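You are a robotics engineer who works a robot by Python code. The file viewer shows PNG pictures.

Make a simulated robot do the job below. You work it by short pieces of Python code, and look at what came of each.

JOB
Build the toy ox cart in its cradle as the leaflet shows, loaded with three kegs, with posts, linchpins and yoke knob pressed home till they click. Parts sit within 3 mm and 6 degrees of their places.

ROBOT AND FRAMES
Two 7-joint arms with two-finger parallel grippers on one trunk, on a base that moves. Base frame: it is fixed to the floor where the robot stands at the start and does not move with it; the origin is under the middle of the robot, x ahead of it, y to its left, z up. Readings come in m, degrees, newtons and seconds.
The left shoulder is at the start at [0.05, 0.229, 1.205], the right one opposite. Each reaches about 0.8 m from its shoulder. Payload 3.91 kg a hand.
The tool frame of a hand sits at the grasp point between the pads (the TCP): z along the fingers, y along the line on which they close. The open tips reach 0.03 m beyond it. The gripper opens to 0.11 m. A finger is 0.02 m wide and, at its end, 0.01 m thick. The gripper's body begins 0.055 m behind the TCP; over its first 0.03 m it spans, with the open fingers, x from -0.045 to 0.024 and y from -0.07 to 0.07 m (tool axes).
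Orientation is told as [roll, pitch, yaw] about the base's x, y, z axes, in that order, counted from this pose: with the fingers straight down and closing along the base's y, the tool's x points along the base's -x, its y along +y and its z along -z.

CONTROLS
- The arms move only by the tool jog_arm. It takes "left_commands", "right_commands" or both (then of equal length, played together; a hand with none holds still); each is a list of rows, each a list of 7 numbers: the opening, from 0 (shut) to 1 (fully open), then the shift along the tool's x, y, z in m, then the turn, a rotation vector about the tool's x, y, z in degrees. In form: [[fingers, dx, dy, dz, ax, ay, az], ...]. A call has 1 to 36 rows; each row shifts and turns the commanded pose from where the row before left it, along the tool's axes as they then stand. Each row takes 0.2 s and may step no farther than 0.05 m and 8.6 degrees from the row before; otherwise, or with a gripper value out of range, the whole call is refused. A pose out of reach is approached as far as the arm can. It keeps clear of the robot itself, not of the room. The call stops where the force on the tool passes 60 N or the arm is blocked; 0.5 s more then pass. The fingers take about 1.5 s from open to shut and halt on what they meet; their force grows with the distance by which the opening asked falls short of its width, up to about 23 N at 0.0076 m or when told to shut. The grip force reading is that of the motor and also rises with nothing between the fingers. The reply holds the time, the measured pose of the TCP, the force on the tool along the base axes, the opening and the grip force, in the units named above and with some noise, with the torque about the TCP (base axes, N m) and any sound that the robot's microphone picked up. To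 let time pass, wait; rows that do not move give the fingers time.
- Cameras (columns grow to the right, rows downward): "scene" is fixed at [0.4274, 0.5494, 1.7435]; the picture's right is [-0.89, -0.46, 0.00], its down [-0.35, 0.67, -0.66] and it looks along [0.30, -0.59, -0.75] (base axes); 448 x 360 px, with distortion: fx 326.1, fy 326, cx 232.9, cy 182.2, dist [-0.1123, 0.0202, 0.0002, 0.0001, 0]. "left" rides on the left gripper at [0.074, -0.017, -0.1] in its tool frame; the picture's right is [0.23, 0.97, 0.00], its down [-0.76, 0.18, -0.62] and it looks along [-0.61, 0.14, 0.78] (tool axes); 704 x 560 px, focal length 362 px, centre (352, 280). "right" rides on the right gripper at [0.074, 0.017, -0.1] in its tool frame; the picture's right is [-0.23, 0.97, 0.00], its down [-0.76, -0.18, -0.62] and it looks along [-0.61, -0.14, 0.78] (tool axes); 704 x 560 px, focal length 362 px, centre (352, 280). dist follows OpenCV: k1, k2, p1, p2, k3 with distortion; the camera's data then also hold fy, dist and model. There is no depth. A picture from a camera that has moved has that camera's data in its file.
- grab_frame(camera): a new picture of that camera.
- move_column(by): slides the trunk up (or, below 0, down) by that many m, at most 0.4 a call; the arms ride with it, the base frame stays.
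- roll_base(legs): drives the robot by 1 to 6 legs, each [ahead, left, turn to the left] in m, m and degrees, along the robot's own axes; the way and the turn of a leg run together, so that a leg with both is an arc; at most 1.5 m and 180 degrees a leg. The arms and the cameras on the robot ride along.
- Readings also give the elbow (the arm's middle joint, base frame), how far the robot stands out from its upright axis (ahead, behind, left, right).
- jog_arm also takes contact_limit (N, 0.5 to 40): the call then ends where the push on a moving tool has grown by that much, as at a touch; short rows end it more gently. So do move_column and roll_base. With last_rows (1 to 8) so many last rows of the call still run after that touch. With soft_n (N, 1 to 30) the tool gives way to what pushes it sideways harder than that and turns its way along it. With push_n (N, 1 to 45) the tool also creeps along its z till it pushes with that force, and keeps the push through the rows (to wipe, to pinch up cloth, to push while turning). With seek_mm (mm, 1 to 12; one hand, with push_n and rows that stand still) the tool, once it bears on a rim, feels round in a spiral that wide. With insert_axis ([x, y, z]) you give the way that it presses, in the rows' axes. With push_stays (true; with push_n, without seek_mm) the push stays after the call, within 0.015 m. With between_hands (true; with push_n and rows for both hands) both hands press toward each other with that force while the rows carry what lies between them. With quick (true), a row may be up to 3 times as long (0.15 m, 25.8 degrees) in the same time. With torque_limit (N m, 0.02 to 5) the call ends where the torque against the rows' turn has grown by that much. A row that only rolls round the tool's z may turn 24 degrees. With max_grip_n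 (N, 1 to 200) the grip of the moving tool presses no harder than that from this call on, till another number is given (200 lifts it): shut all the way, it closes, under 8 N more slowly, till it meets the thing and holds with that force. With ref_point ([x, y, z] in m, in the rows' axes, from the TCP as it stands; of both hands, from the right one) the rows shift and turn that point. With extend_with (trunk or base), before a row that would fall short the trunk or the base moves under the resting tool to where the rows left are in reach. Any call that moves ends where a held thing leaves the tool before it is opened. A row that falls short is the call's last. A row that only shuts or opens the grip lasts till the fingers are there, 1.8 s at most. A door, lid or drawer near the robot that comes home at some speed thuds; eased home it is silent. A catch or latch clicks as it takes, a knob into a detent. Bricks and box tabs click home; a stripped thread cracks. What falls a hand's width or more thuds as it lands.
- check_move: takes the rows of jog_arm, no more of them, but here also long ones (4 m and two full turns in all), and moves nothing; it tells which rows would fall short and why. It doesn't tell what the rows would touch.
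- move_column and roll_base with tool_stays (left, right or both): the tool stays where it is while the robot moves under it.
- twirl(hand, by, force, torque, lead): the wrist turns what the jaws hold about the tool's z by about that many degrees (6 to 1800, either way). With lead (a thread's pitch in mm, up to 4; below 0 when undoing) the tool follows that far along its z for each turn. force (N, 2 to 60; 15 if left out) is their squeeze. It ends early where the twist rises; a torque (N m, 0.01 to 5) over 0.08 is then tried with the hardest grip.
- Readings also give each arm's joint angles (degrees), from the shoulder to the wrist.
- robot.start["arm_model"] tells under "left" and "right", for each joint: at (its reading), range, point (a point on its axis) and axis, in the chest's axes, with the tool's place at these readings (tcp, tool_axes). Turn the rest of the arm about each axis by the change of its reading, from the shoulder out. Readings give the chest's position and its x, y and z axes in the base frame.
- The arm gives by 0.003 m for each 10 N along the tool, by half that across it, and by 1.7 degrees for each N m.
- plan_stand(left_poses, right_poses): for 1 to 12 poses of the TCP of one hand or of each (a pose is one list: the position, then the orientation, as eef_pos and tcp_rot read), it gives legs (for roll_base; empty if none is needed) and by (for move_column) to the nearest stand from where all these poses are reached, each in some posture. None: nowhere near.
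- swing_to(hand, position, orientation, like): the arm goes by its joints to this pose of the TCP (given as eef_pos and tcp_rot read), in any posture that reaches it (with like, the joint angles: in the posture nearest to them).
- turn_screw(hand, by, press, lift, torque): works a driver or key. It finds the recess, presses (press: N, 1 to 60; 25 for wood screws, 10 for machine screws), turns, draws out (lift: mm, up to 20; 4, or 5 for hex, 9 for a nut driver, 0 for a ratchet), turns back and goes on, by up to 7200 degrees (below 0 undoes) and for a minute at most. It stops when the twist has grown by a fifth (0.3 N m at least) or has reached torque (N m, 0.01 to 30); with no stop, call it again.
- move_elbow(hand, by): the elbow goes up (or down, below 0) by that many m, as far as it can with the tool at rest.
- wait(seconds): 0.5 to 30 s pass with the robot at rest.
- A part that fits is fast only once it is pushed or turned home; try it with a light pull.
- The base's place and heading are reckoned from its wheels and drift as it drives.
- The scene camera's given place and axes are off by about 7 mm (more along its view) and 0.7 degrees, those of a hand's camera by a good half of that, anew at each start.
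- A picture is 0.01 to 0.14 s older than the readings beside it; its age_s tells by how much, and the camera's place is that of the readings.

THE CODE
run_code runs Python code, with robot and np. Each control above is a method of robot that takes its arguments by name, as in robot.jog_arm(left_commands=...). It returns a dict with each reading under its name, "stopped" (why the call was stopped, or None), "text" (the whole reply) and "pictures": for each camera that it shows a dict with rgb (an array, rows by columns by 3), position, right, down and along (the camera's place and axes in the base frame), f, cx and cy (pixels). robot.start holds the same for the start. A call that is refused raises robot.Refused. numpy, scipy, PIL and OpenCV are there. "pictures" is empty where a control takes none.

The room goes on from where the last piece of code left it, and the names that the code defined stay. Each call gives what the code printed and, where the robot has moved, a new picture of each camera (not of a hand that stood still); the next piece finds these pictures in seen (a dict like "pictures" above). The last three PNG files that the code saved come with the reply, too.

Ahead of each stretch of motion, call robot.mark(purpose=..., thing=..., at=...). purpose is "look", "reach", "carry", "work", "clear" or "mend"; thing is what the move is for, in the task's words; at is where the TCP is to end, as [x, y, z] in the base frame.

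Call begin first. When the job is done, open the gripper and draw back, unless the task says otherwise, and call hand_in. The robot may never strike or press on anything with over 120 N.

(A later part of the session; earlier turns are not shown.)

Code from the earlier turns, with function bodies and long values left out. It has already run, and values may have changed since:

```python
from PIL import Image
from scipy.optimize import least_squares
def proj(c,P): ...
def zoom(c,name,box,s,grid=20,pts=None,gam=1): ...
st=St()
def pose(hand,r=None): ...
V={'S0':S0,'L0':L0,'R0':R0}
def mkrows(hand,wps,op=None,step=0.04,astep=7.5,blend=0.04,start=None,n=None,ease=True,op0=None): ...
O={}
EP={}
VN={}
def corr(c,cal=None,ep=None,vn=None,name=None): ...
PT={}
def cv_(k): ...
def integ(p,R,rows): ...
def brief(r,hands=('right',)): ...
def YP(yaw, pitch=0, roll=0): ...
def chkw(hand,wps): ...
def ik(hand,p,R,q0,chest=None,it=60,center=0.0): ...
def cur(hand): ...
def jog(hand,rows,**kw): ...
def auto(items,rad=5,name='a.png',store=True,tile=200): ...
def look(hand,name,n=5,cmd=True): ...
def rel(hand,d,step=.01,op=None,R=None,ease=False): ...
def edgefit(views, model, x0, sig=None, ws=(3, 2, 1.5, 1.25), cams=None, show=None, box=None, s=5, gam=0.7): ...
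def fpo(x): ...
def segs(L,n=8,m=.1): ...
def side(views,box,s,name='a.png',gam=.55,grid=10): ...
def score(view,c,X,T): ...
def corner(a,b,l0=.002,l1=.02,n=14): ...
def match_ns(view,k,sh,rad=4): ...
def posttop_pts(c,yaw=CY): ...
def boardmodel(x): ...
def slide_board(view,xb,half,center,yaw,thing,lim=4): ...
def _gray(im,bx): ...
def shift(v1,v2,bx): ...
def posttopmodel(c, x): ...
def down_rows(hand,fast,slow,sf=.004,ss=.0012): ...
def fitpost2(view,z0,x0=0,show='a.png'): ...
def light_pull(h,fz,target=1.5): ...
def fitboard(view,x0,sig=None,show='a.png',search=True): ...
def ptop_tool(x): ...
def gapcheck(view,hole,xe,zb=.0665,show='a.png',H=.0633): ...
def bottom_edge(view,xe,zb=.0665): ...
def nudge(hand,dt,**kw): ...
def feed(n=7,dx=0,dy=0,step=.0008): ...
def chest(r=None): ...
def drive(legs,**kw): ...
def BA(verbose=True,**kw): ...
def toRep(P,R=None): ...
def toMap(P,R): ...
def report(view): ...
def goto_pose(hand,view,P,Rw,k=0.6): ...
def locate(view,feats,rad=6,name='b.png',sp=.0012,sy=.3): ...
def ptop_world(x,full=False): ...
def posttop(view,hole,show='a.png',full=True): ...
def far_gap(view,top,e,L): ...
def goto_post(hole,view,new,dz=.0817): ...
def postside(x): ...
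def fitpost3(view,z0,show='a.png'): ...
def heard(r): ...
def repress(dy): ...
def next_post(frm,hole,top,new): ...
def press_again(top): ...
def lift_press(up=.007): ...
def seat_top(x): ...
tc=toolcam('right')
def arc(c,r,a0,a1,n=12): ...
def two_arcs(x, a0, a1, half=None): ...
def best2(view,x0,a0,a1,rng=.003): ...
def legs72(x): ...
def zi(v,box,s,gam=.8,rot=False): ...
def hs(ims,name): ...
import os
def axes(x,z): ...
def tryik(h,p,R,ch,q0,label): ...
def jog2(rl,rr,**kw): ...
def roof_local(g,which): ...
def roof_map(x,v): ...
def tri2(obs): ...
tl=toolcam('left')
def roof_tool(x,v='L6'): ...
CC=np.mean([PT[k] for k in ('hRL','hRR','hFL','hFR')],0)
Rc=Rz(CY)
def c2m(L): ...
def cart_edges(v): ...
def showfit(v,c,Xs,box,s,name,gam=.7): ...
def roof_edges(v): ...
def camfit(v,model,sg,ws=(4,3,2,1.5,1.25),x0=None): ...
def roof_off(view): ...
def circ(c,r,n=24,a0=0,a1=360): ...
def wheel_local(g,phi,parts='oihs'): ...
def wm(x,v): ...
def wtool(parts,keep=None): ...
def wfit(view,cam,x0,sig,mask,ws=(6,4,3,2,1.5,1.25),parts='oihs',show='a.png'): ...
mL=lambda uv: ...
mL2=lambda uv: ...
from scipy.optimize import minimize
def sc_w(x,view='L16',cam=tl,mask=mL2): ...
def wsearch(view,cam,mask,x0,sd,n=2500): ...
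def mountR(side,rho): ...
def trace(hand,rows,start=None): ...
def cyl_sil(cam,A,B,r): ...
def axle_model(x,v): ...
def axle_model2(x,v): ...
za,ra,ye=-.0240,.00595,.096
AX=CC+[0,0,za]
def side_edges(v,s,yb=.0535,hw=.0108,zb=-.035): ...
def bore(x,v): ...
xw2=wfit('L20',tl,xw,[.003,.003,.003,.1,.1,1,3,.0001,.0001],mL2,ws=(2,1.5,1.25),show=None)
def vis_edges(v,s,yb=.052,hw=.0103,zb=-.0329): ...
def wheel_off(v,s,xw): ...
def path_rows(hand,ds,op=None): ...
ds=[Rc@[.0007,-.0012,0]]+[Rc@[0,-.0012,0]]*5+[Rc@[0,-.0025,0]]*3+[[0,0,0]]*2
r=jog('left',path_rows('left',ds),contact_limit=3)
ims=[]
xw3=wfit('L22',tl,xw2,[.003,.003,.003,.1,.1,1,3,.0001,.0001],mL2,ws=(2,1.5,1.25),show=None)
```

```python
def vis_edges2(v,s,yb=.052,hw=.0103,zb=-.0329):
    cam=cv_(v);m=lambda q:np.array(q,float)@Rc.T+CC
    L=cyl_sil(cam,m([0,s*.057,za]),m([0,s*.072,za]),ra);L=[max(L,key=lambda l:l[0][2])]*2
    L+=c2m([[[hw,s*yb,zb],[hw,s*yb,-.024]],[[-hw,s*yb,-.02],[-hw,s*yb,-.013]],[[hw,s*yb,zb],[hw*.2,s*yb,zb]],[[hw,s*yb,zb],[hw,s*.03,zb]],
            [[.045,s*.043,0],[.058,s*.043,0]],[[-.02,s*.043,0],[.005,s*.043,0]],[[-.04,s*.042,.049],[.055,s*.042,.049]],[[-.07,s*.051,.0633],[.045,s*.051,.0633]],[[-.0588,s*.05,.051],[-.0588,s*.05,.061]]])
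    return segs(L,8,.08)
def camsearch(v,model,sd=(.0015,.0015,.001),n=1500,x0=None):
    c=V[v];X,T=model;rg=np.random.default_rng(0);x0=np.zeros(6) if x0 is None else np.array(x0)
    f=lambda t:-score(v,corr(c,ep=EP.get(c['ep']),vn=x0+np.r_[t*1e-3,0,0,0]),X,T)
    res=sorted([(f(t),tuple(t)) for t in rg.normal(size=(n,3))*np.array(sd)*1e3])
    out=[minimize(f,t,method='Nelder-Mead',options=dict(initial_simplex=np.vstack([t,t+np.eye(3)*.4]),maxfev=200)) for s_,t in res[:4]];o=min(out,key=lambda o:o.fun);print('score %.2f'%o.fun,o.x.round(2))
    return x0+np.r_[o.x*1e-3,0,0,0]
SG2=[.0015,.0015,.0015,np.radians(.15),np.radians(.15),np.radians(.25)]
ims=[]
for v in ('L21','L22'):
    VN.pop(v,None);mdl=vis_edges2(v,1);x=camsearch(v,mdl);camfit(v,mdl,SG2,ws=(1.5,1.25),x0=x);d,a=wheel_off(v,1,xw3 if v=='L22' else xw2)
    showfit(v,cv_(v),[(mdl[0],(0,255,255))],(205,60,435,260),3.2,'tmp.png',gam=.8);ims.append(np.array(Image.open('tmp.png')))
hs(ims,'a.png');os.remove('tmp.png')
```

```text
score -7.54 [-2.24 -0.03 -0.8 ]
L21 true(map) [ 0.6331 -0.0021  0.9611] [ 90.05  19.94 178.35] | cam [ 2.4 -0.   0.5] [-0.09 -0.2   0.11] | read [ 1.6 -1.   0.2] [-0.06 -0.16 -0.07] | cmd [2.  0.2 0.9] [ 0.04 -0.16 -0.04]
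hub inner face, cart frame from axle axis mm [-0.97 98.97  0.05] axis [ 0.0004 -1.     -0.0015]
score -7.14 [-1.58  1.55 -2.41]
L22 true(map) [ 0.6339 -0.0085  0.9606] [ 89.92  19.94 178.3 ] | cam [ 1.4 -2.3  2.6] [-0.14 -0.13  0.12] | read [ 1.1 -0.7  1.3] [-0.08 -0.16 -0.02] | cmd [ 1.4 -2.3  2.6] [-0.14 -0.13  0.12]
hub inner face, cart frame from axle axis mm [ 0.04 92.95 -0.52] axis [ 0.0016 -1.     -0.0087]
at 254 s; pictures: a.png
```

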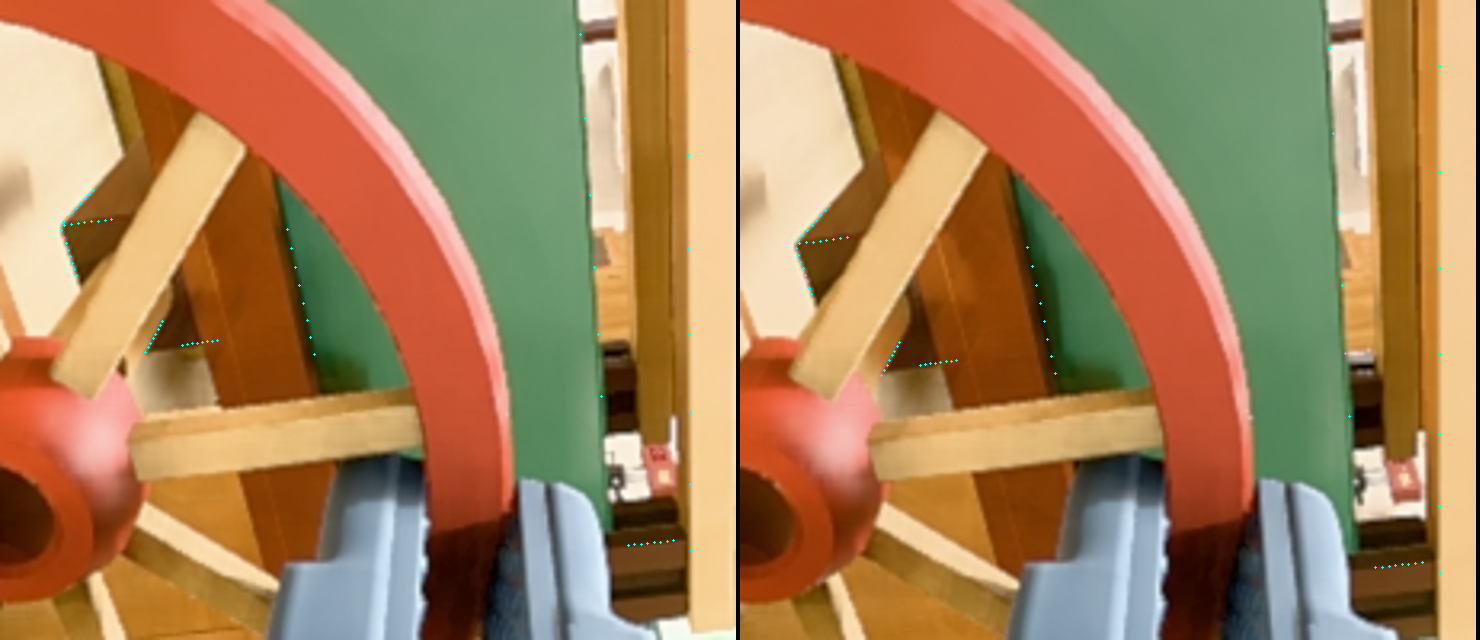

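```python
ds=[Rc@[0,0,.0007]]+[Rc@[0,-.001,0]]*3+[[0,0,0]]*3
c0=st.cmd['left'];rows=path_rows('left',ds);r=jog('left',rows);st.cmd['left']=integ(*c0,rows);brief(r,['left']);look('left','L23',cmd=False)
def wcheck(v,s,cam,mask,xw0,mdlf=vis_edges2,box=(205,60,435,260)):
    xw_=wfit(v,cam,xw0,[.003,.003,.003,.1,.1,1,3,.0001,.0001],mask,ws=(2,1.5,1.25),show=None)
    VN.pop(v,None);mdl=mdlf(v,s);x=camsearch(v,mdl);camfit(v,mdl,SG2,ws=(1.5,1.25),x0=x);d,a=wheel_off(v,s,xw_)
    showfit(v,cv_(v),[(mdl[0],(0,255,255))],box,4,'a.png',gam=.8);return xw_,d
xw3,d=wcheck('L23',1,tl,mL2,xw3)
```

```text
t=255.8 stopped=None err=[-0.9  1.7 -1.1] [-0. -0. -0.]
 left p=[0.6364, -0.0123, 0.9629] rot=[90.0, 20.1, 178.5] F=[-0.2, 0.4, -0.7] T=[0.01, 0.01, 0.04] w=0.0098 g=22.7 q=[65.9, 70.3, -112.2, 113.4, 8.1, 49.8, -70.6]
 | left_mean force: [0.03, 0.05, -0.6]
 | right_mean force: [0.3, 0.16, -0.29]
 | left joints allow a turn about the tool's z of: [110.0, -260.0] chest [0.3338, -0.1533, 1.2026]
L23 rim-top centre mm [  1.26 -52.16  19.91] tilt [ 0.38 -0.13] phi 20.13 R [57.4  47.56] sd [0.12 0.09 0.26]
score -7.12 [-0.93  1.54 -1.59]
L23 true(map) [ 0.6334 -0.0111  0.9614] [ 89.94  19.98 178.34] | cam [ 0.9 -1.1  1.4] [-0.13 -0.1   0.06] | read [ 0.7 -2.4  1.5] [-0.06 -0.11 -0.06]
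hub inner face, cart frame from axle axis mm [-0.31 90.38  0.29] axis [ 0.0012 -1.     -0.008 ]
at 256 s; pictures: scene, a.png
```

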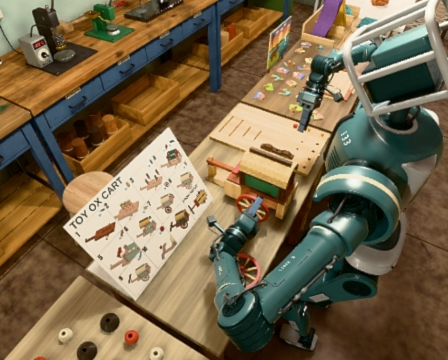

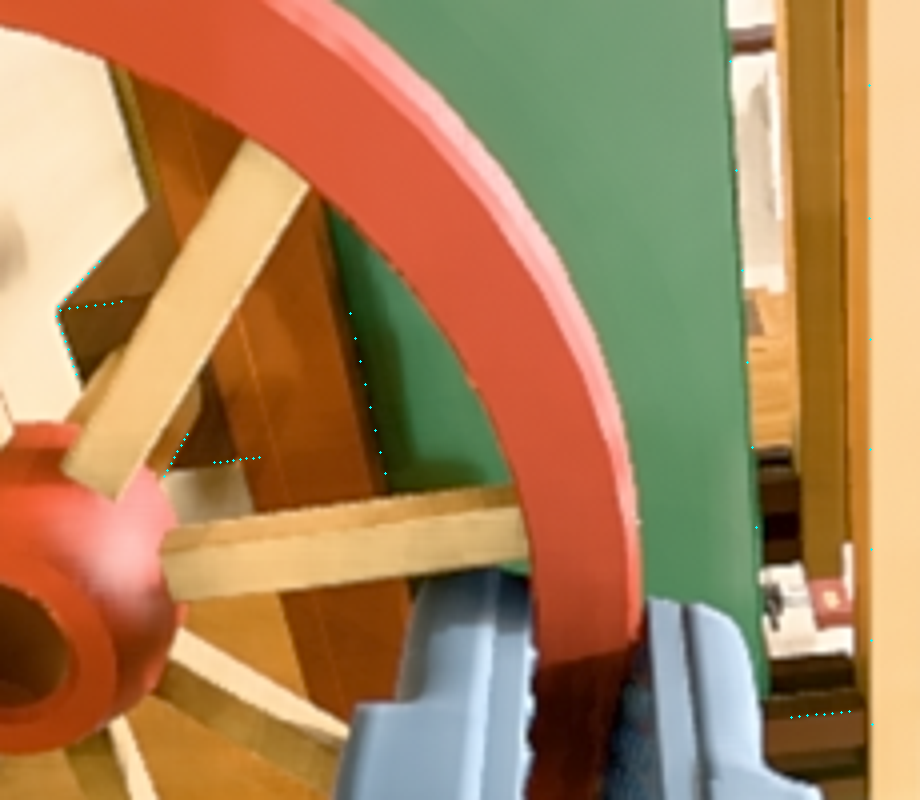

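```python
ds=[Rc@[.0001,-.002,0]]*2+[Rc@[0,-.003,0]]*10+[Rc@[0,-.001,0]]*4+[[0,0,0]]*2
r=jog('left',path_rows('left',ds),contact_limit=2.5);brief(r,['left']);look('left','L24',cmd=False);zoom(V['L24'],'b.png',(120,110,340,290),5,20,gam=.8);report('L24')
```

```text
t=259.6 stopped=None err=[-1.2  2.4 -2.3] [ 0.  -0.1  0.1]
 left p=[0.6372, -0.0489, 0.9613] rot=[90.0, 20.1, 178.5] F=[-0.9, -0.1, -0.2] T=[-0.01, 0.0, 0.04] w=0.0098 g=23.1 q=[63.7, 65.5, -109.9, 115.4, 10.2, 43.0, -72.4]
 | left_mean force: [0.03, -0.59, -0.48]
 | right_mean force: [-0.3, -0.23, -0.09]
 | left joints allow a turn about the tool's z of: [160.0, -260.0] chest [0.3338, -0.1533, 1.2026]
L24 true(map) [ 0.6339 -0.0498  0.9614] [ 90.01  20.11 178.42] | cam [-1.   0.3  0.1] [-0.01 -0.01  0.12] | read [ 1.  -0.3 -0.1] [ 0.01  0.01 -0.12]
at 260 s; pictures: scene, left, b.png
```

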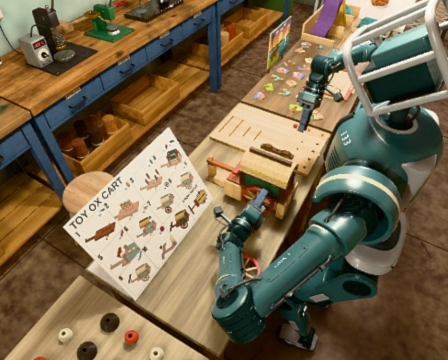

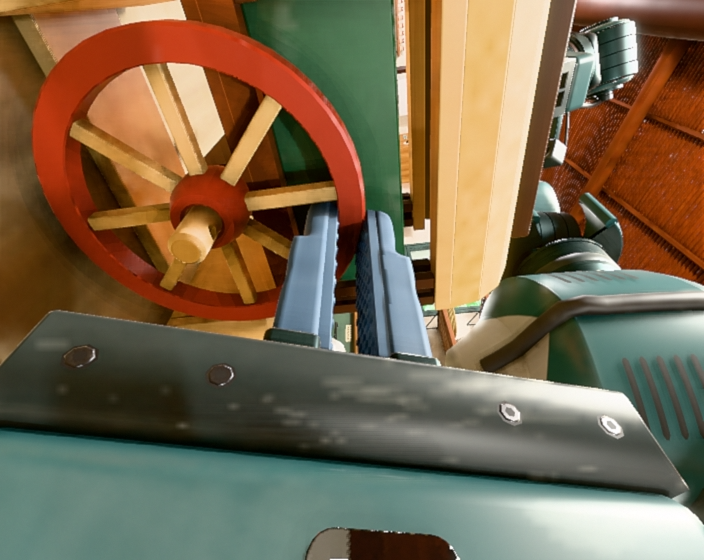

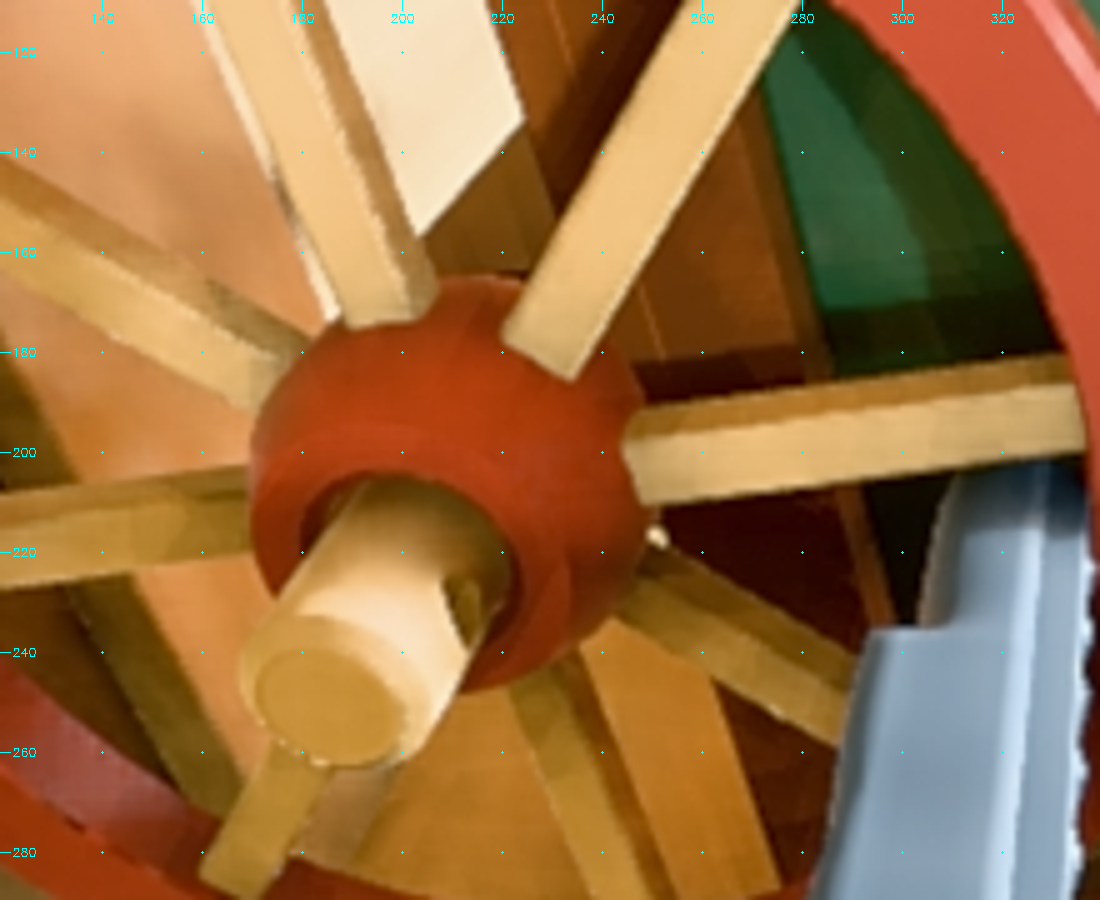

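```python
def on_axis(cam,uv,off,base,axis):
    f=lambda t:proj(cam,base+off+axis*t[0])-np.array(uv);o=least_squares(f,[0.]);return o.x[0],o.fun.round(1)
base=np.array([xw3[0],xw3[1],0]);up=np.array([np.sin(np.radians(20.1)),np.cos(np.radians(20.1)),0])
print('end',on_axis(tl,(185.5,250.5),0*up,base,np.array([0,0,1.])),'hole',on_axis(tl,(212,231.5),.0057*up,base,np.array([0,0,1.])))
c0=st.cmd['left'];rows=path_rows('left',[Rc@[0,-.0008,0]]*2+[[0,0,0]]*3);r=jog('left',rows);st.cmd['left']=integ(*c0,rows);brief(r,['left']);look('left','L25',cmd=False);side(['L24','L25'],(160,180,250,275),7,'b.png',gam=.8)
```

```text
end (np.float64(-0.005467559919551287), array([-1.1, -0.7])) hole (np.float64(0.004584103096236005), array([-0.6, -0.3]))
t=260.7 stopped=None err=[-1.6  3.6 -1.8] [ 0.2 -0.1 -0. ]
 left p=[0.6368, -0.05, 0.9616] rot=[89.9, 20.1, 178.6] F=[0.3, 1.9, 0.7] T=[0.06, -0.03, 0.06] w=0.0098 g=22.7 q=[63.7, 65.4, -109.9, 115.6, 10.3, 42.7, -72.4]
 | left_mean force: [0.52, 2.35, 0.33]
 | right_mean force: [-0.19, 0.02, 0.21]
 | left joints allow a turn about the tool's z of: [160.0, -260.0] chest [0.3339, -0.153, 1.2026]
at 261 s; pictures: scene, b.png
```

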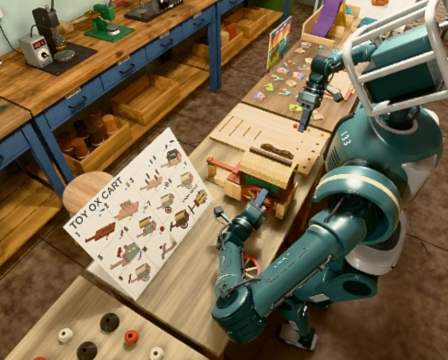

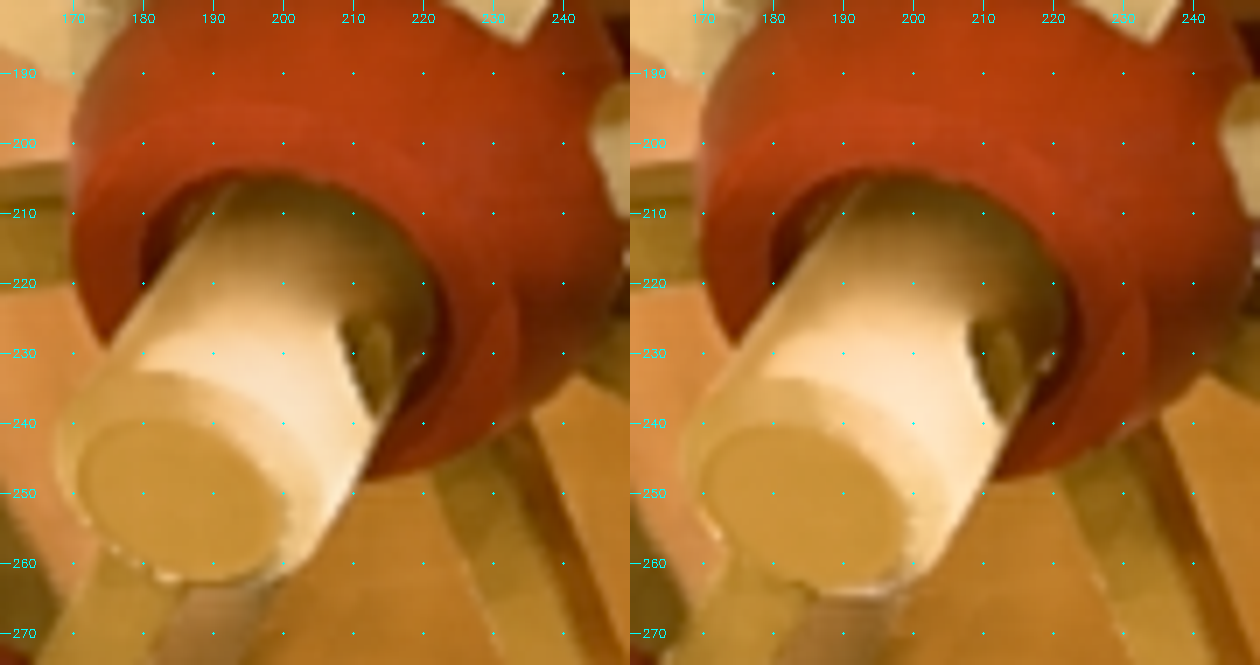

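```python
def simulate(hand,start,q,W,chest,blend=.04,every=3,label=''):
    rows=mkrows(hand,W,start=start,blend=blend);tr=trace(hand,rows,start);out=[]
    for i,(p_,R_) in enumerate(tr):
        q,e,pts=ik(hand,p_,R_,q,chest);el,wr=pts[3],pts[5]
        seg=el+np.linspace(0,1,12)[:,None]*(wr-el);seg=np.vstack([seg,el+np.linspace(0,1,8)[:,None]*(pts[0]-el)])
        dd=np.maximum(np.abs(seg-[.649,-.14,.96])-[.085,.051,.104],0);cl=np.linalg.norm(dd,axis=1).min()
        out.append((p_,q.copy(),e,el,cl))
        if i%every==0 or i==len(tr)-1: print(label,p_.round(3),q.round(0),'e %.3f'%e,'elbow',el.round(2),'roof dist %.3f'%cl)
    return tr[-1],q
qR=np.array(st.last['right_joint angles']);s0=pose('right');ch0=np.array(st.last['chest position'])
s1,q1=simulate('right',s0,qR,[([.66,-.30,1.16],YP(-10,0,0))],ch0,label='up')
dv=np.array([-.02,.135,0]);chD=ch0+dv
w1=np.array([.595,.151,.868]);Rw=YP(-24.4);g=w1-.052*Rw[:,1]
s2,q2=simulate('right',(s1[0]+dv,s1[1]),q1,[([.60,.06,1.15],Rw),([g[0],g[1],1.0],Rw),([g[0],g[1],.889],Rw)],chD,blend=[.06,.03],label='w1')
RmR=mountR(-1,22.5);hubR=np.array([0,.052,.038]);Pm=AX+Rc@[0,-.108,0]-RmR@hubR
s3,q3=simulate('right',s2,q2,[([g[0],g[1],1.14],Rw),([.62,-.27,1.15],YP(-70,0,0)),(Pm+[0,-.03,.04],RmR),(Pm,RmR),(Pm+[0,.056,0],RmR)],chD,blend=[.08,.06,.02,.005],label='mount')
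```

```text
up [ 0.618 -0.326  1.085] [ 103.   72.  -88.  142.  -70.   75. -107.] e 0.000 elbow [ 0.5  -0.67  1.23] roof dist 0.260
up [ 0.655 -0.303  1.152] [114.  48. -87. 126. -64.  95. -91.] e 0.000 elbow [ 0.59 -0.6   1.29] roof dist 0.260
up [ 0.66 -0.3   1.16] [116.  46. -87. 124. -63.  97. -90.] e 0.000 elbow [ 0.59 -0.59  1.3 ] roof dist 0.260
w1 [ 0.636 -0.143  1.159] [116.  41. -87. 123. -63.  96. -85.] e 0.000 elbow [ 0.58 -0.44  1.31] roof dist 0.227
w1 [ 0.616 -0.031  1.154] [118.  19. -88. 115. -62.  89. -66.] e 0.000 elbow [ 0.63 -0.33  1.34] roof dist 0.220
w1 [0.595 0.067 1.116] [117.   0. -92. 105. -65.  82. -53.] e 0.000 elbow [ 0.64 -0.23  1.34] roof dist 0.214
w1 [0.576 0.1   1.01 ] [ 109.  -10. -103.  104.  -75.   71.  -46.] e 0.000 elbow [ 0.65 -0.18  1.29] roof dist 0.190
w1 [0.574 0.104 0.902] [  99.  -16. -116.  100.  -86.   61.  -43.] e 0.000 elbow [ 0.66 -0.15  1.24] roof dist 0.121
w1 [0.574 0.104 0.889] [  97.  -16. -118.   99.  -87.   60.  -43.] e 0.000 elbow [ 0.66 -0.14  1.23] roof dist 0.113
mount [0.574 0.104 0.913] [ 100.  -15. -115.  101.  -85.   62.  -43.] e 0.000 elbow [ 0.66 -0.15  1.24] roof dist 0.128
mount [0.574 0.104 1.031] [ 111.  -10. -100.  104.  -73.   73.  -47.] e 0.000 elbow [ 0.65 -0.18  1.31] roof dist 0.199
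mount [0.578 0.064 1.134] [119.   1. -90. 107. -62.  83. -46.] e 0.000 elbow [ 0.63 -0.23  1.35] roof dist 0.219
mount [ 0.593 -0.053  1.144] [121.  23. -91. 123. -60.  84. -39.] e 0.000 elbow [ 0.61 -0.35  1.35] roof dist 0.226
mount [ 0.608 -0.17   1.147] [123.  48. -95. 131. -60.  91. -40.] e 0.000 elbow [ 0.55 -0.46  1.32] roof dist 0.235
mount [ 0.618 -0.257  1.137] [122.  68. -99. 129. -60.  96. -44.] e 0.000 elbow [ 0.48 -0.53  1.27] roof dist 0.240
mount [ 0.621 -0.28   1.111] [ 116.   77. -102.  122.  -53.   92.  -44.] e 0.000 elbow [ 0.44 -0.55  1.24] roof dist 0.241
mount [ 0.622 -0.29   1.083] [ 109.   83. -107.  117.  -44.   87.  -46.] e 0.000 elbow [ 0.42 -0.55  1.22] roof dist 0.242
mount [ 0.623 -0.299  1.055] [ 102.   87. -113.  111.  -32.   81.  -49.] e 0.000 elbow [ 0.4  -0.56  1.2 ] roof dist 0.243
mount [ 0.624 -0.307  1.028] [  95.   89. -119.  106.  -16.   77.  -55.] e 0.000 elbow [ 0.39 -0.56  1.19] roof dist 0.243
mount [ 0.625 -0.304  0.986] [  85.   85. -128.  102.    4.   73.  -66.] e 0.000 elbow [ 0.4  -0.55  1.19] roof dist 0.242
mount [ 0.625 -0.229  0.96 ] [  80.   76. -129.  108.   11.   61.  -76.] e 0.000 elbow [ 0.45 -0.54  1.17] roof dist 0.228
at 261 s; pictures: none, as the robot has not moved
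```

```python
p,R=cur('left');robot.mark(purpose='clear',thing='wheel',at=[.635,.16,1.05])
c0=st.cmd['left'];rows=path_rows('left',[Rc@[0,.0006,0]],op=.122)+[[.122,0,0,0,0,0,0]]+path_rows('left',[Rc@[0,.004,0],Rc@[0,.006,0],Rc@[0,.008,0]],op=.122)
st.open['left']=.122;s=integ(*c0,rows);WL=[(s[0]+Rc@[0,.06,.005],R),([.635,.16,1.05],R)]
rl=rows+mkrows('left',WL,start=s,blend=.04,op=lambda u:float(np.interp(u,[.5,1.5],[.122,.5])))
WR=[([.64,-.315,1.12],YP(-6,0,12)),([.66,-.30,1.16],YP(-10))];chkw('right',WR)
st.cmd['right']=pose('right');rr=mkrows('right',WR,op=.122,n=8);rr=[[.28,0,0,0,0,0,0]]*(len(rl)-8)+rr;print(len(rl))
print(robot.check_move(left_commands=rl,right_commands=rr)['text'])
r=jog2(rl,rr);brief(r,['left','right']);print(heard(r));look('left','L26');
```

```text
every row is in reach
12
every row is in reach
t=263.6 stopped=None err=[0.  0.3 0.7] [ 0.2 -0.1 -0.1]
 left p=[0.6351, 0.1617, 1.0479] rot=[89.7, 20.1, 178.3] F=[-0.2, -0.6, 0.4] T=[-0.06, -0.01, 0.02] w=0.0545 g=0.0 q=[72.4, 93.3, -102.6, 103.9, -1.9, 80.8, -49.9]
 right p=[0.6604, -0.3003, 1.1603] rot=[0.0, -0.2, -10.1] F=[0.2, 0.8, -0.1] T=[0.02, 0.01, 0.02] w=0.0138 g=0.0 q=[116.1, 45.8, -87.6, 124.0, -63.2, 96.8, -89.4]
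 | left joints allow a turn about the tool's z of: [120.0, -220.0]
 | right joints allow a turn about the tool's z of: [290.0, -90.0] chest [0.3337, -0.1533, 1.203]
at 264 s; pictures: scene, right, left
```

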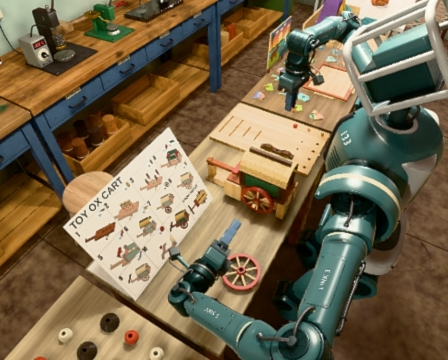

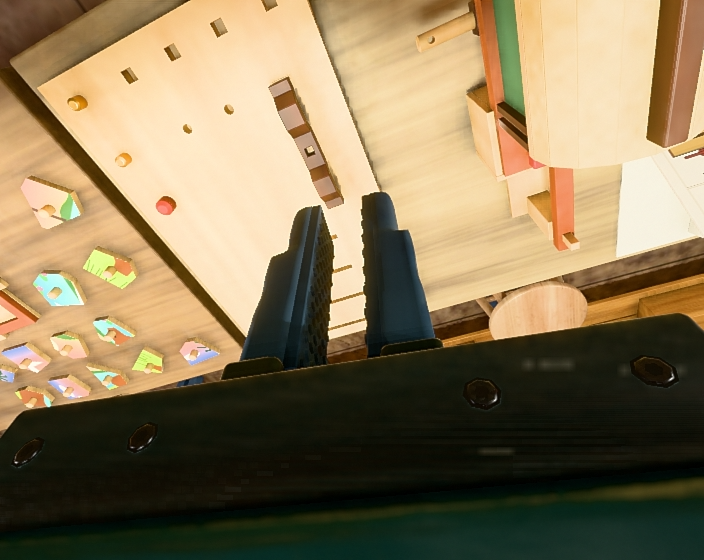

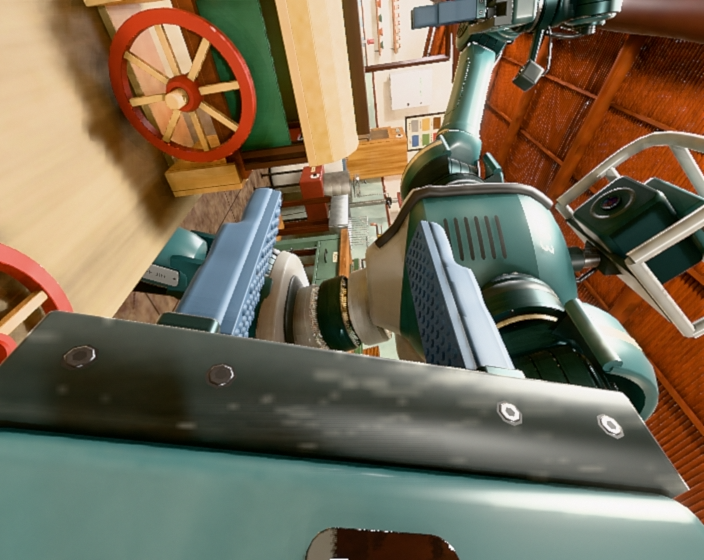

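```python
look('right','R84')
robot.mark(purpose='reach',thing='wheel',at=[.574,.104,.889])
r=drive([[-.02,.155,0]]);print(heard(r));st.ep=3;EP[3]=EP[2].copy();look('right','R85');look('left','L27');
c=cv_('R85');zoom(V['R85'],'a.png',(0,0,704,380),2,0,pts=[proj(c,PT[k]) for k in ('yh','knob','pin1','pin2','peg','axR','w1','leafBR','tNL','poleL','poleR','bFL','bFR')])
```

```text
[ 0.333  -0.1553  0.2   ] [0.3127 0.0071 0.2   ]
t=265.8 stopped=None err=[0. 0. 0.] [0. 0. 0.]
 left p=[0.6149, 0.3182, 1.0482] rot=[89.7, 20.1, 178.3] F=[-1.2, 0.3, -0.5] T=[0.01, -0.04, 0.0] w=0.0545 g=0.1 q=[72.4, 93.3, -102.6, 103.9, -1.9, 80.8, -49.9]
 right p=[0.6373, -0.1447, 1.1606] rot=[0.1, -0.2, -10.2] F=[0.0, -0.2, -0.8] T=[0.02, 0.01, 0.01] w=0.0138 g=0.1 q=[116.1, 45.9, -87.6, 124.1, -63.2, 96.8, -89.4] chest [0.313, 0.0022, 1.2038]

at 266 s; pictures: scene, right, left, a.png
```

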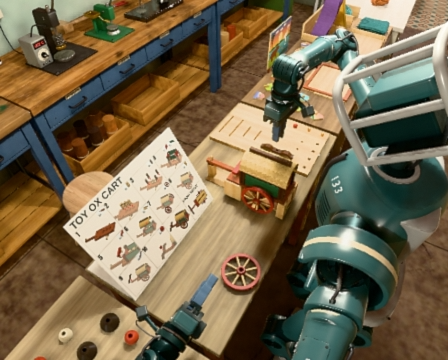

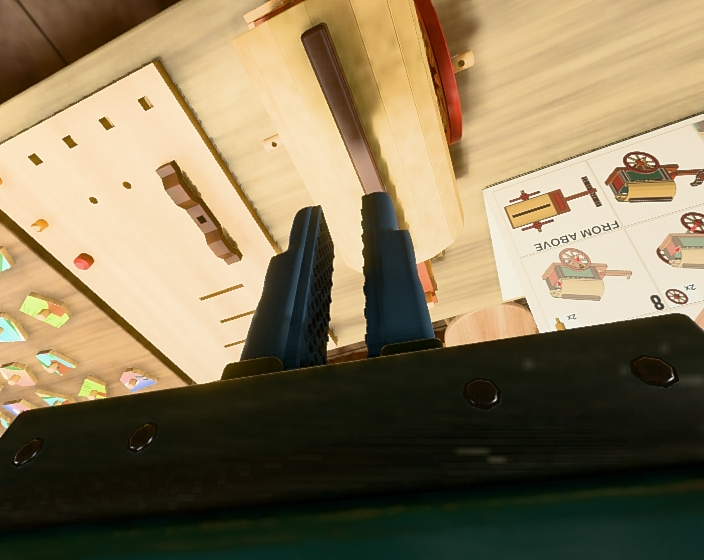

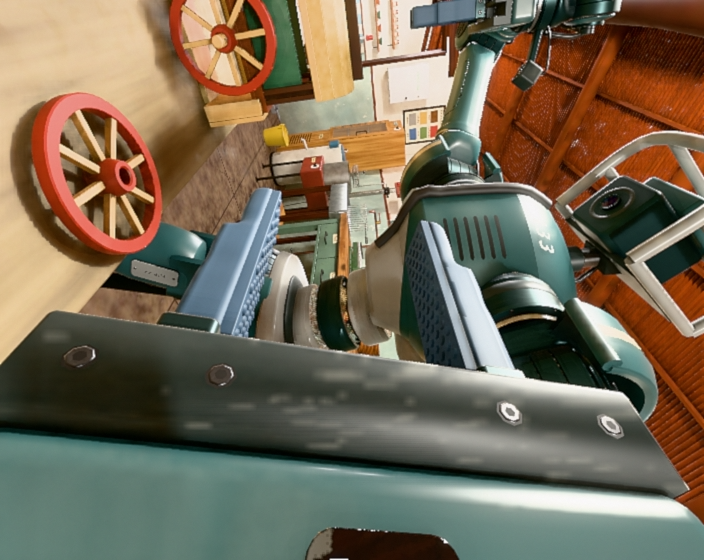

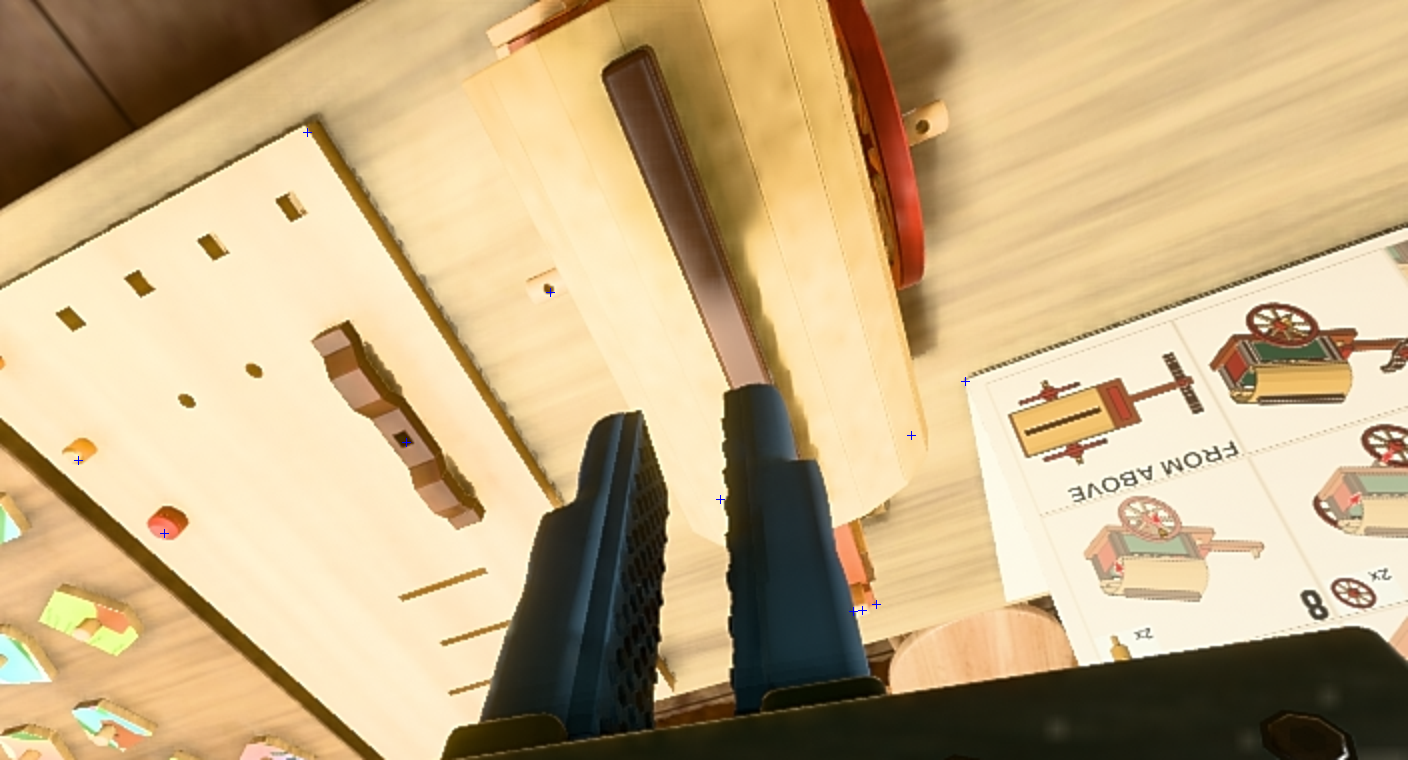

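```python
auto([('R85','yh knob pin2 axR axL'),('R84','yh knob pin1 pin2 axR')],rad=6,name='b.png')
def epfit(v,ks):
    c=V[v];P=np.array([PT[k] for k in ks]);U=np.array([O[k].pop(v) for k in ks]);e0=EP[c['ep']].copy();sg=np.array([.0006,np.radians(.1),np.radians(.1)])
    f=lambda x:np.r_[(proj(corr(c,ep=x[:3],vn=np.r_[0,0,x[3:],0]),P)-U).ravel()/.4,x[3:]/sg]
    o=least_squares(f,np.r_[e0,0,0,0],x_scale=1e-3,loss='soft_l1');print(v,o.x*1e3,(o.fun[:-3].reshape(-1,2)*.4).round(1).tolist());return o.x[:3]
e2=epfit('R84','yh knob pin1 pin2 axR'.split());EP[3]=epfit('R85','yh knob pin2 axR axL'.split());print(EP)
def wm1(x,v):
    X,T=wheel_local([.0575,.0475,x[3],x[3]+.008,.011,.0075,x[3]-.002,.0028],x[2]);X=X+[x[0],x[1],0];uv=proj(cv_(v),X);return X,T
x1,sd=edgefit(['L8','L27','L15'],wm1,[.595,.151,-2,.869],[.003,.003,2,.001],ws=(4,3,2,1.5),show='a.png',gam=1);print(x1)
```

```text
R84 [-3.2861  2.4971 -0.4442  1.0775 -3.8114 -0.8406] [[0.2, -0.3], [-7.4, 5.9], [2.0, -0.4], [-4.9, 4.4], [0.1, -0.0]]
R85 [-0.9963 -1.887  -1.43   -0.4394  1.159   0.2874] [[0.1, 0.6], [0.6, -0.3], [-0.3, -0.1], [0.1, -0.1], [-0.2, -0.0]]
{0: array([ 0.0058, -0.001 ,  0.0036]), 2: array([-0.0029, -0.0014, -0.0034]), 3: array([-0.001 , -0.0019, -0.0014])}
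[ 0.5969  0.1521 -3.43    0.8676]
at 266 s; pictures: b.png, a.png
```

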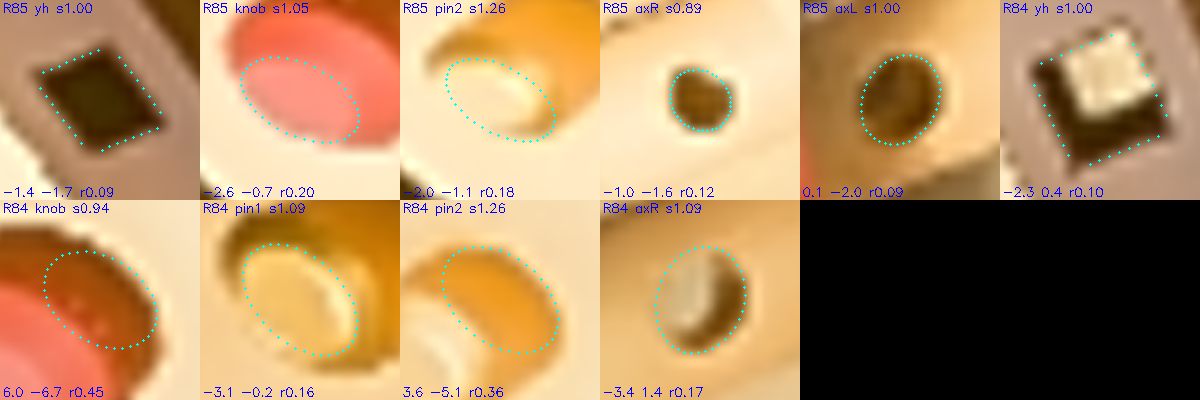

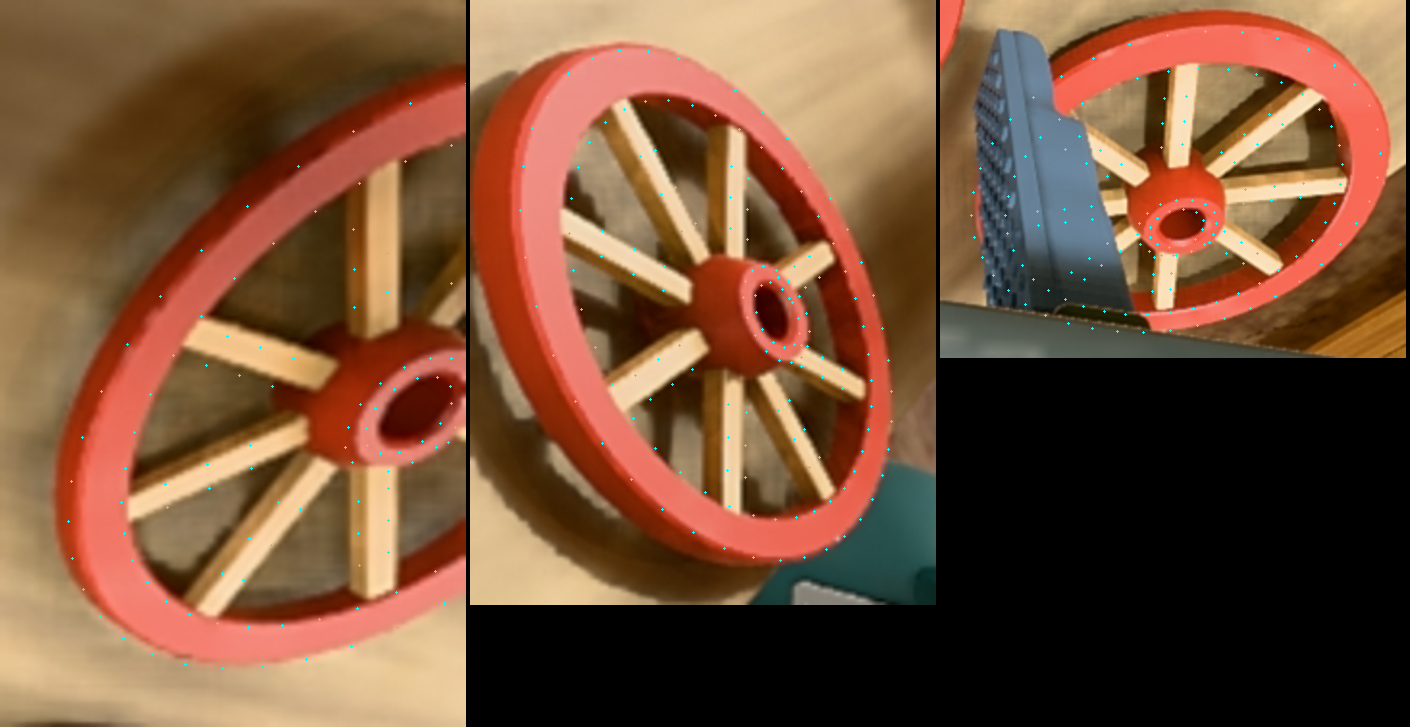

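```python
w1=np.array([.5962,.1512,.869]);Rw=YP(-24.4);P=w1-.052*Rw[:,1];P[2]=.908;tg,Rt=toRep(P,Rw);print(tg)
p,R=cur('right');W=[([.60,.06,1.15],Rt),([tg[0],tg[1],1.0],Rt),(tg,Rt)];chkw('right',W)
rows=mkrows('right',W,blend=[.06,.03]);print(len(rows))
robot.mark(purpose='reach',thing='wheel',at=[tg[0],tg[1],.889])
r=jog('right',rows,max_grip_n=200);brief(r);print(heard(r));look('right','R86');look('left','L28',cmd=False)
mR=lambda uv:((uv[:,0]<425)&(uv[:,1]>180)&(uv[:,0]>270))|(uv[:,1]>305)
xv=wsearch('R86',tc,mR,[0,52,39,0,0,22.5],[1.5,1.5,1.5,.3,.3,1])
```

```text
[0.5753 0.1056 0.908 ]
every row is in reach
13
t=268.8 stopped=None err=[ 0.3  2.  -1.5] [ 0.1 -0.  -0.3]
 right p=[0.5765, 0.1076, 0.9056] rot=[0.1, -0.1, -24.6] F=[0.8, 0.6, 0.1] T=[-0.01, -0.02, 0.01] w=0.0138 g=0.1 q=[98.3, -11.5, -115.4, 103.9, -88.3, 62.0, -42.1]
 | right joints allow a turn about the tool's z of: [210.0, -130.0] chest [0.3132, 0.0027, 1.2021]

score -6.48
R86 rim-top centre mm [ 1.87 53.01 38.18] tilt [0.06 0.27] phi 20.76 R [57.48 47.52] sd [0.12 0.1  0.28]
at 269 s; pictures: scene, right, a.png
```

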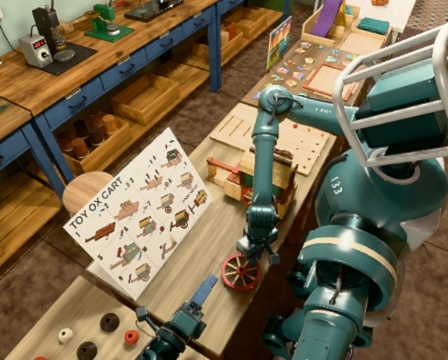

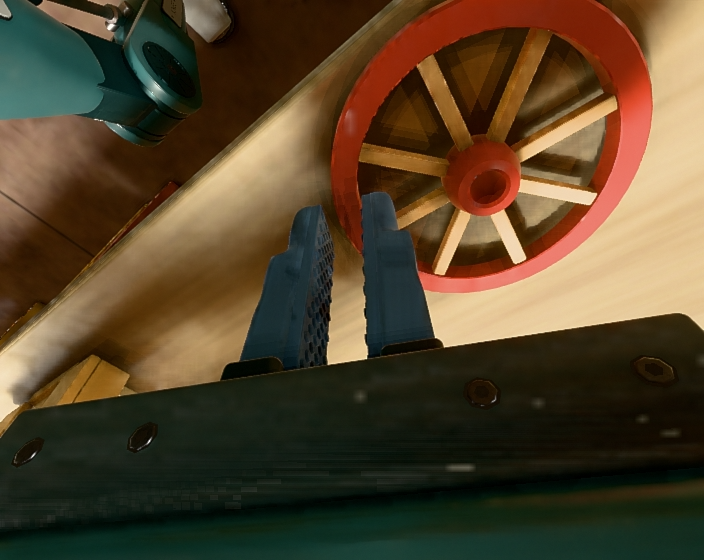

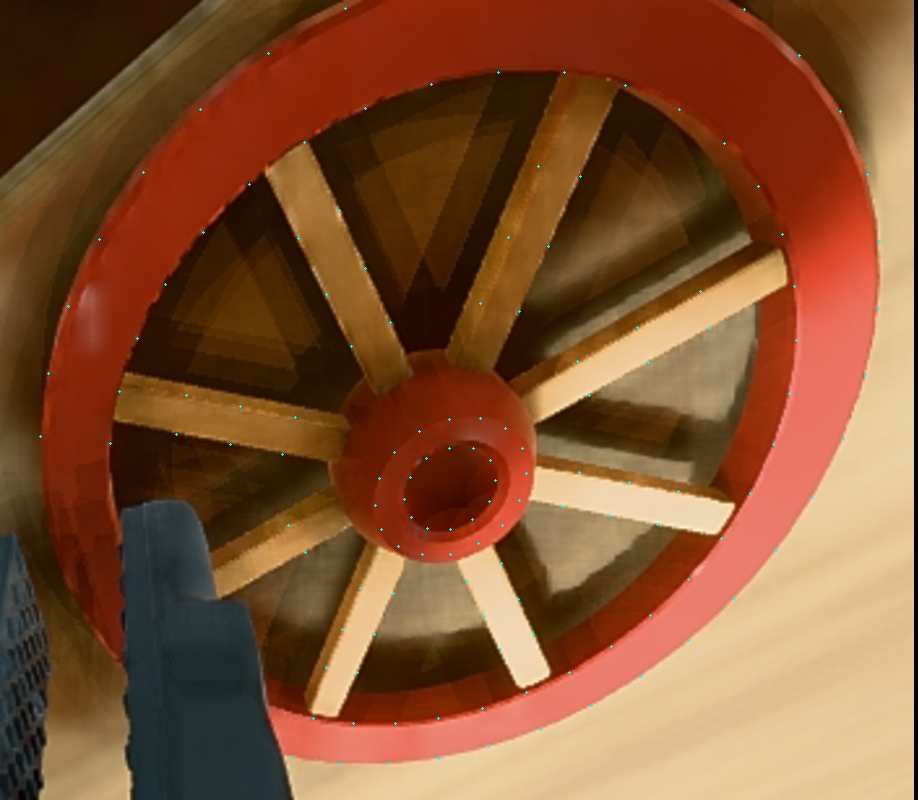

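```python
o=.122;r=jog('right',[[o,.0028,.001,.005,0,0,1.2],[o,0,0,0,0,0,0]]);brief(r);look('right','R87')
xv=wsearch('R87',tc,mR,[-1,52,33,0,0,22],[1,1,1,.3,.3,1],n=1000)
```

```text
t=269.4 stopped=None err=[ 2.   0.9 -1.4] [ 0.  -0.2 -0. ]
 right p=[0.5736, 0.108, 0.9022] rot=[0.2, -0.1, -25.6] F=[-0.5, 0.0, -0.8] T=[0.0, -0.01, 0.0] w=0.0138 g=0.1 q=[97.8, -12.2, -115.8, 103.4, -88.7, 61.7, -40.7]
 | right joints allow a turn about the tool's z of: [210.0, -130.0] chest [0.3132, 0.0027, 1.2021]
score -6.82
R87 rim-top centre mm [ 0.36 51.44 33.02] tilt [0.3  0.31] phi 21.79 R [57.49 47.5 ] sd [0.12 0.09 0.27]
at 269 s; pictures: scene, right, a.png
```

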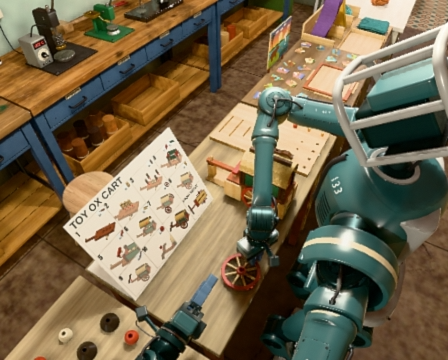

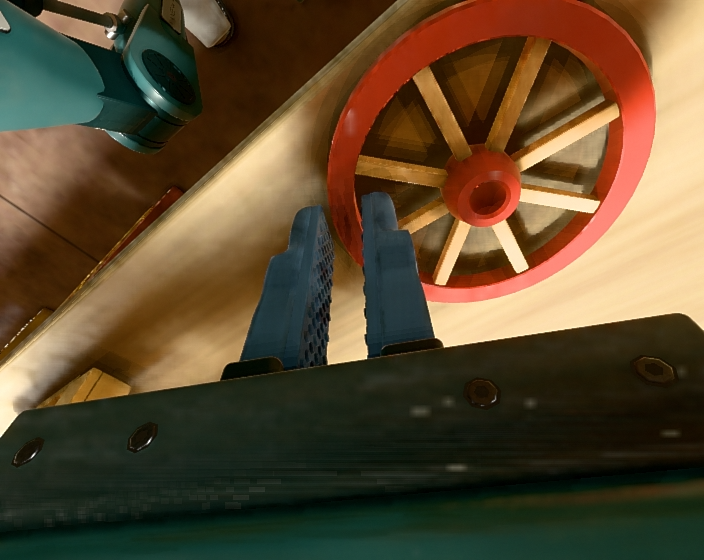

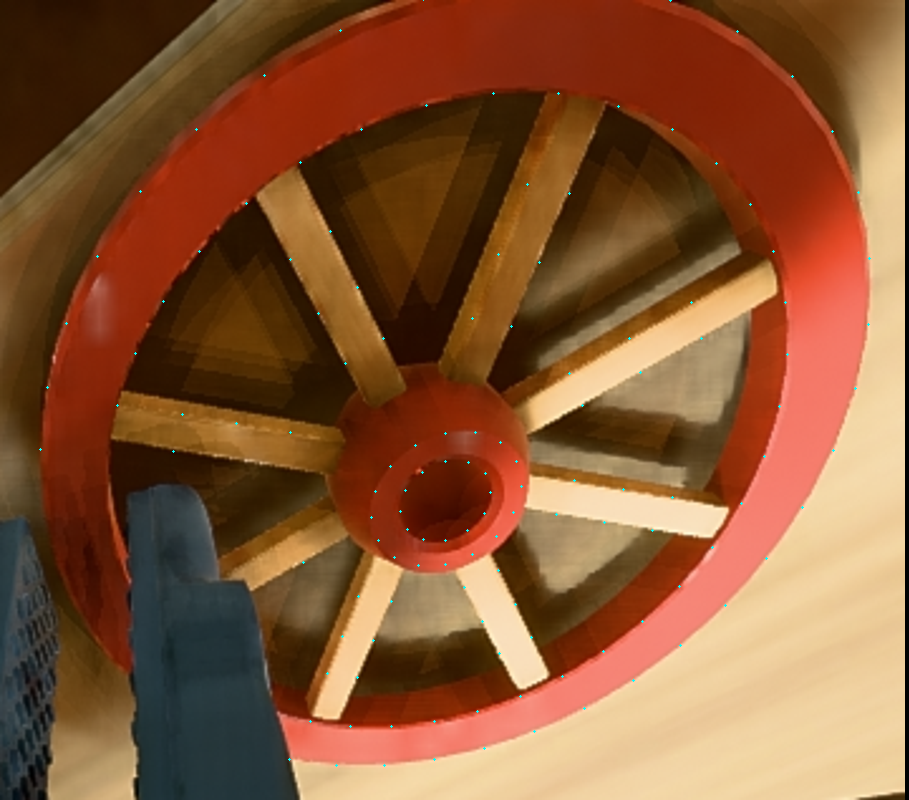

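```python
r=jog('right',[[o,.0005,-.0006,.001,0,0,0],[o,0,0,.004,0,0,0],[o,0,0,.005,0,0,0],[o,0,0,.003,0,0,0]]);brief(r);look('right','R88')
xv=wsearch('R88',tc,mR,[0,52,20,0,0,22],[1,1,1,3,2,1],n=1500)
```

```text
t=270.6 stopped=None err=[ 1.4  2.  -0.8] [ 0.  -0.1  0.1]
 right p=[0.5735, 0.1086, 0.89] rot=[0.2, 0.0, -25.6] F=[-1.0, 0.4, 0.1] T=[-0.03, 0.0, 0.0] w=0.0138 g=0.0 q=[96.4, -12.7, -117.3, 102.7, -90.1, 60.7, -40.3]
 | right joints allow a turn about the tool's z of: [210.0, -130.0] chest [0.3132, 0.0028, 1.2021]
score -6.73
R88 rim-top centre mm [-0.61 52.22 20.69] tilt [0.23 0.2 ] phi 21.76 R [57.48 47.5 ] sd [0.12 0.09 0.26]
at 271 s; pictures: scene, right, a.png
```

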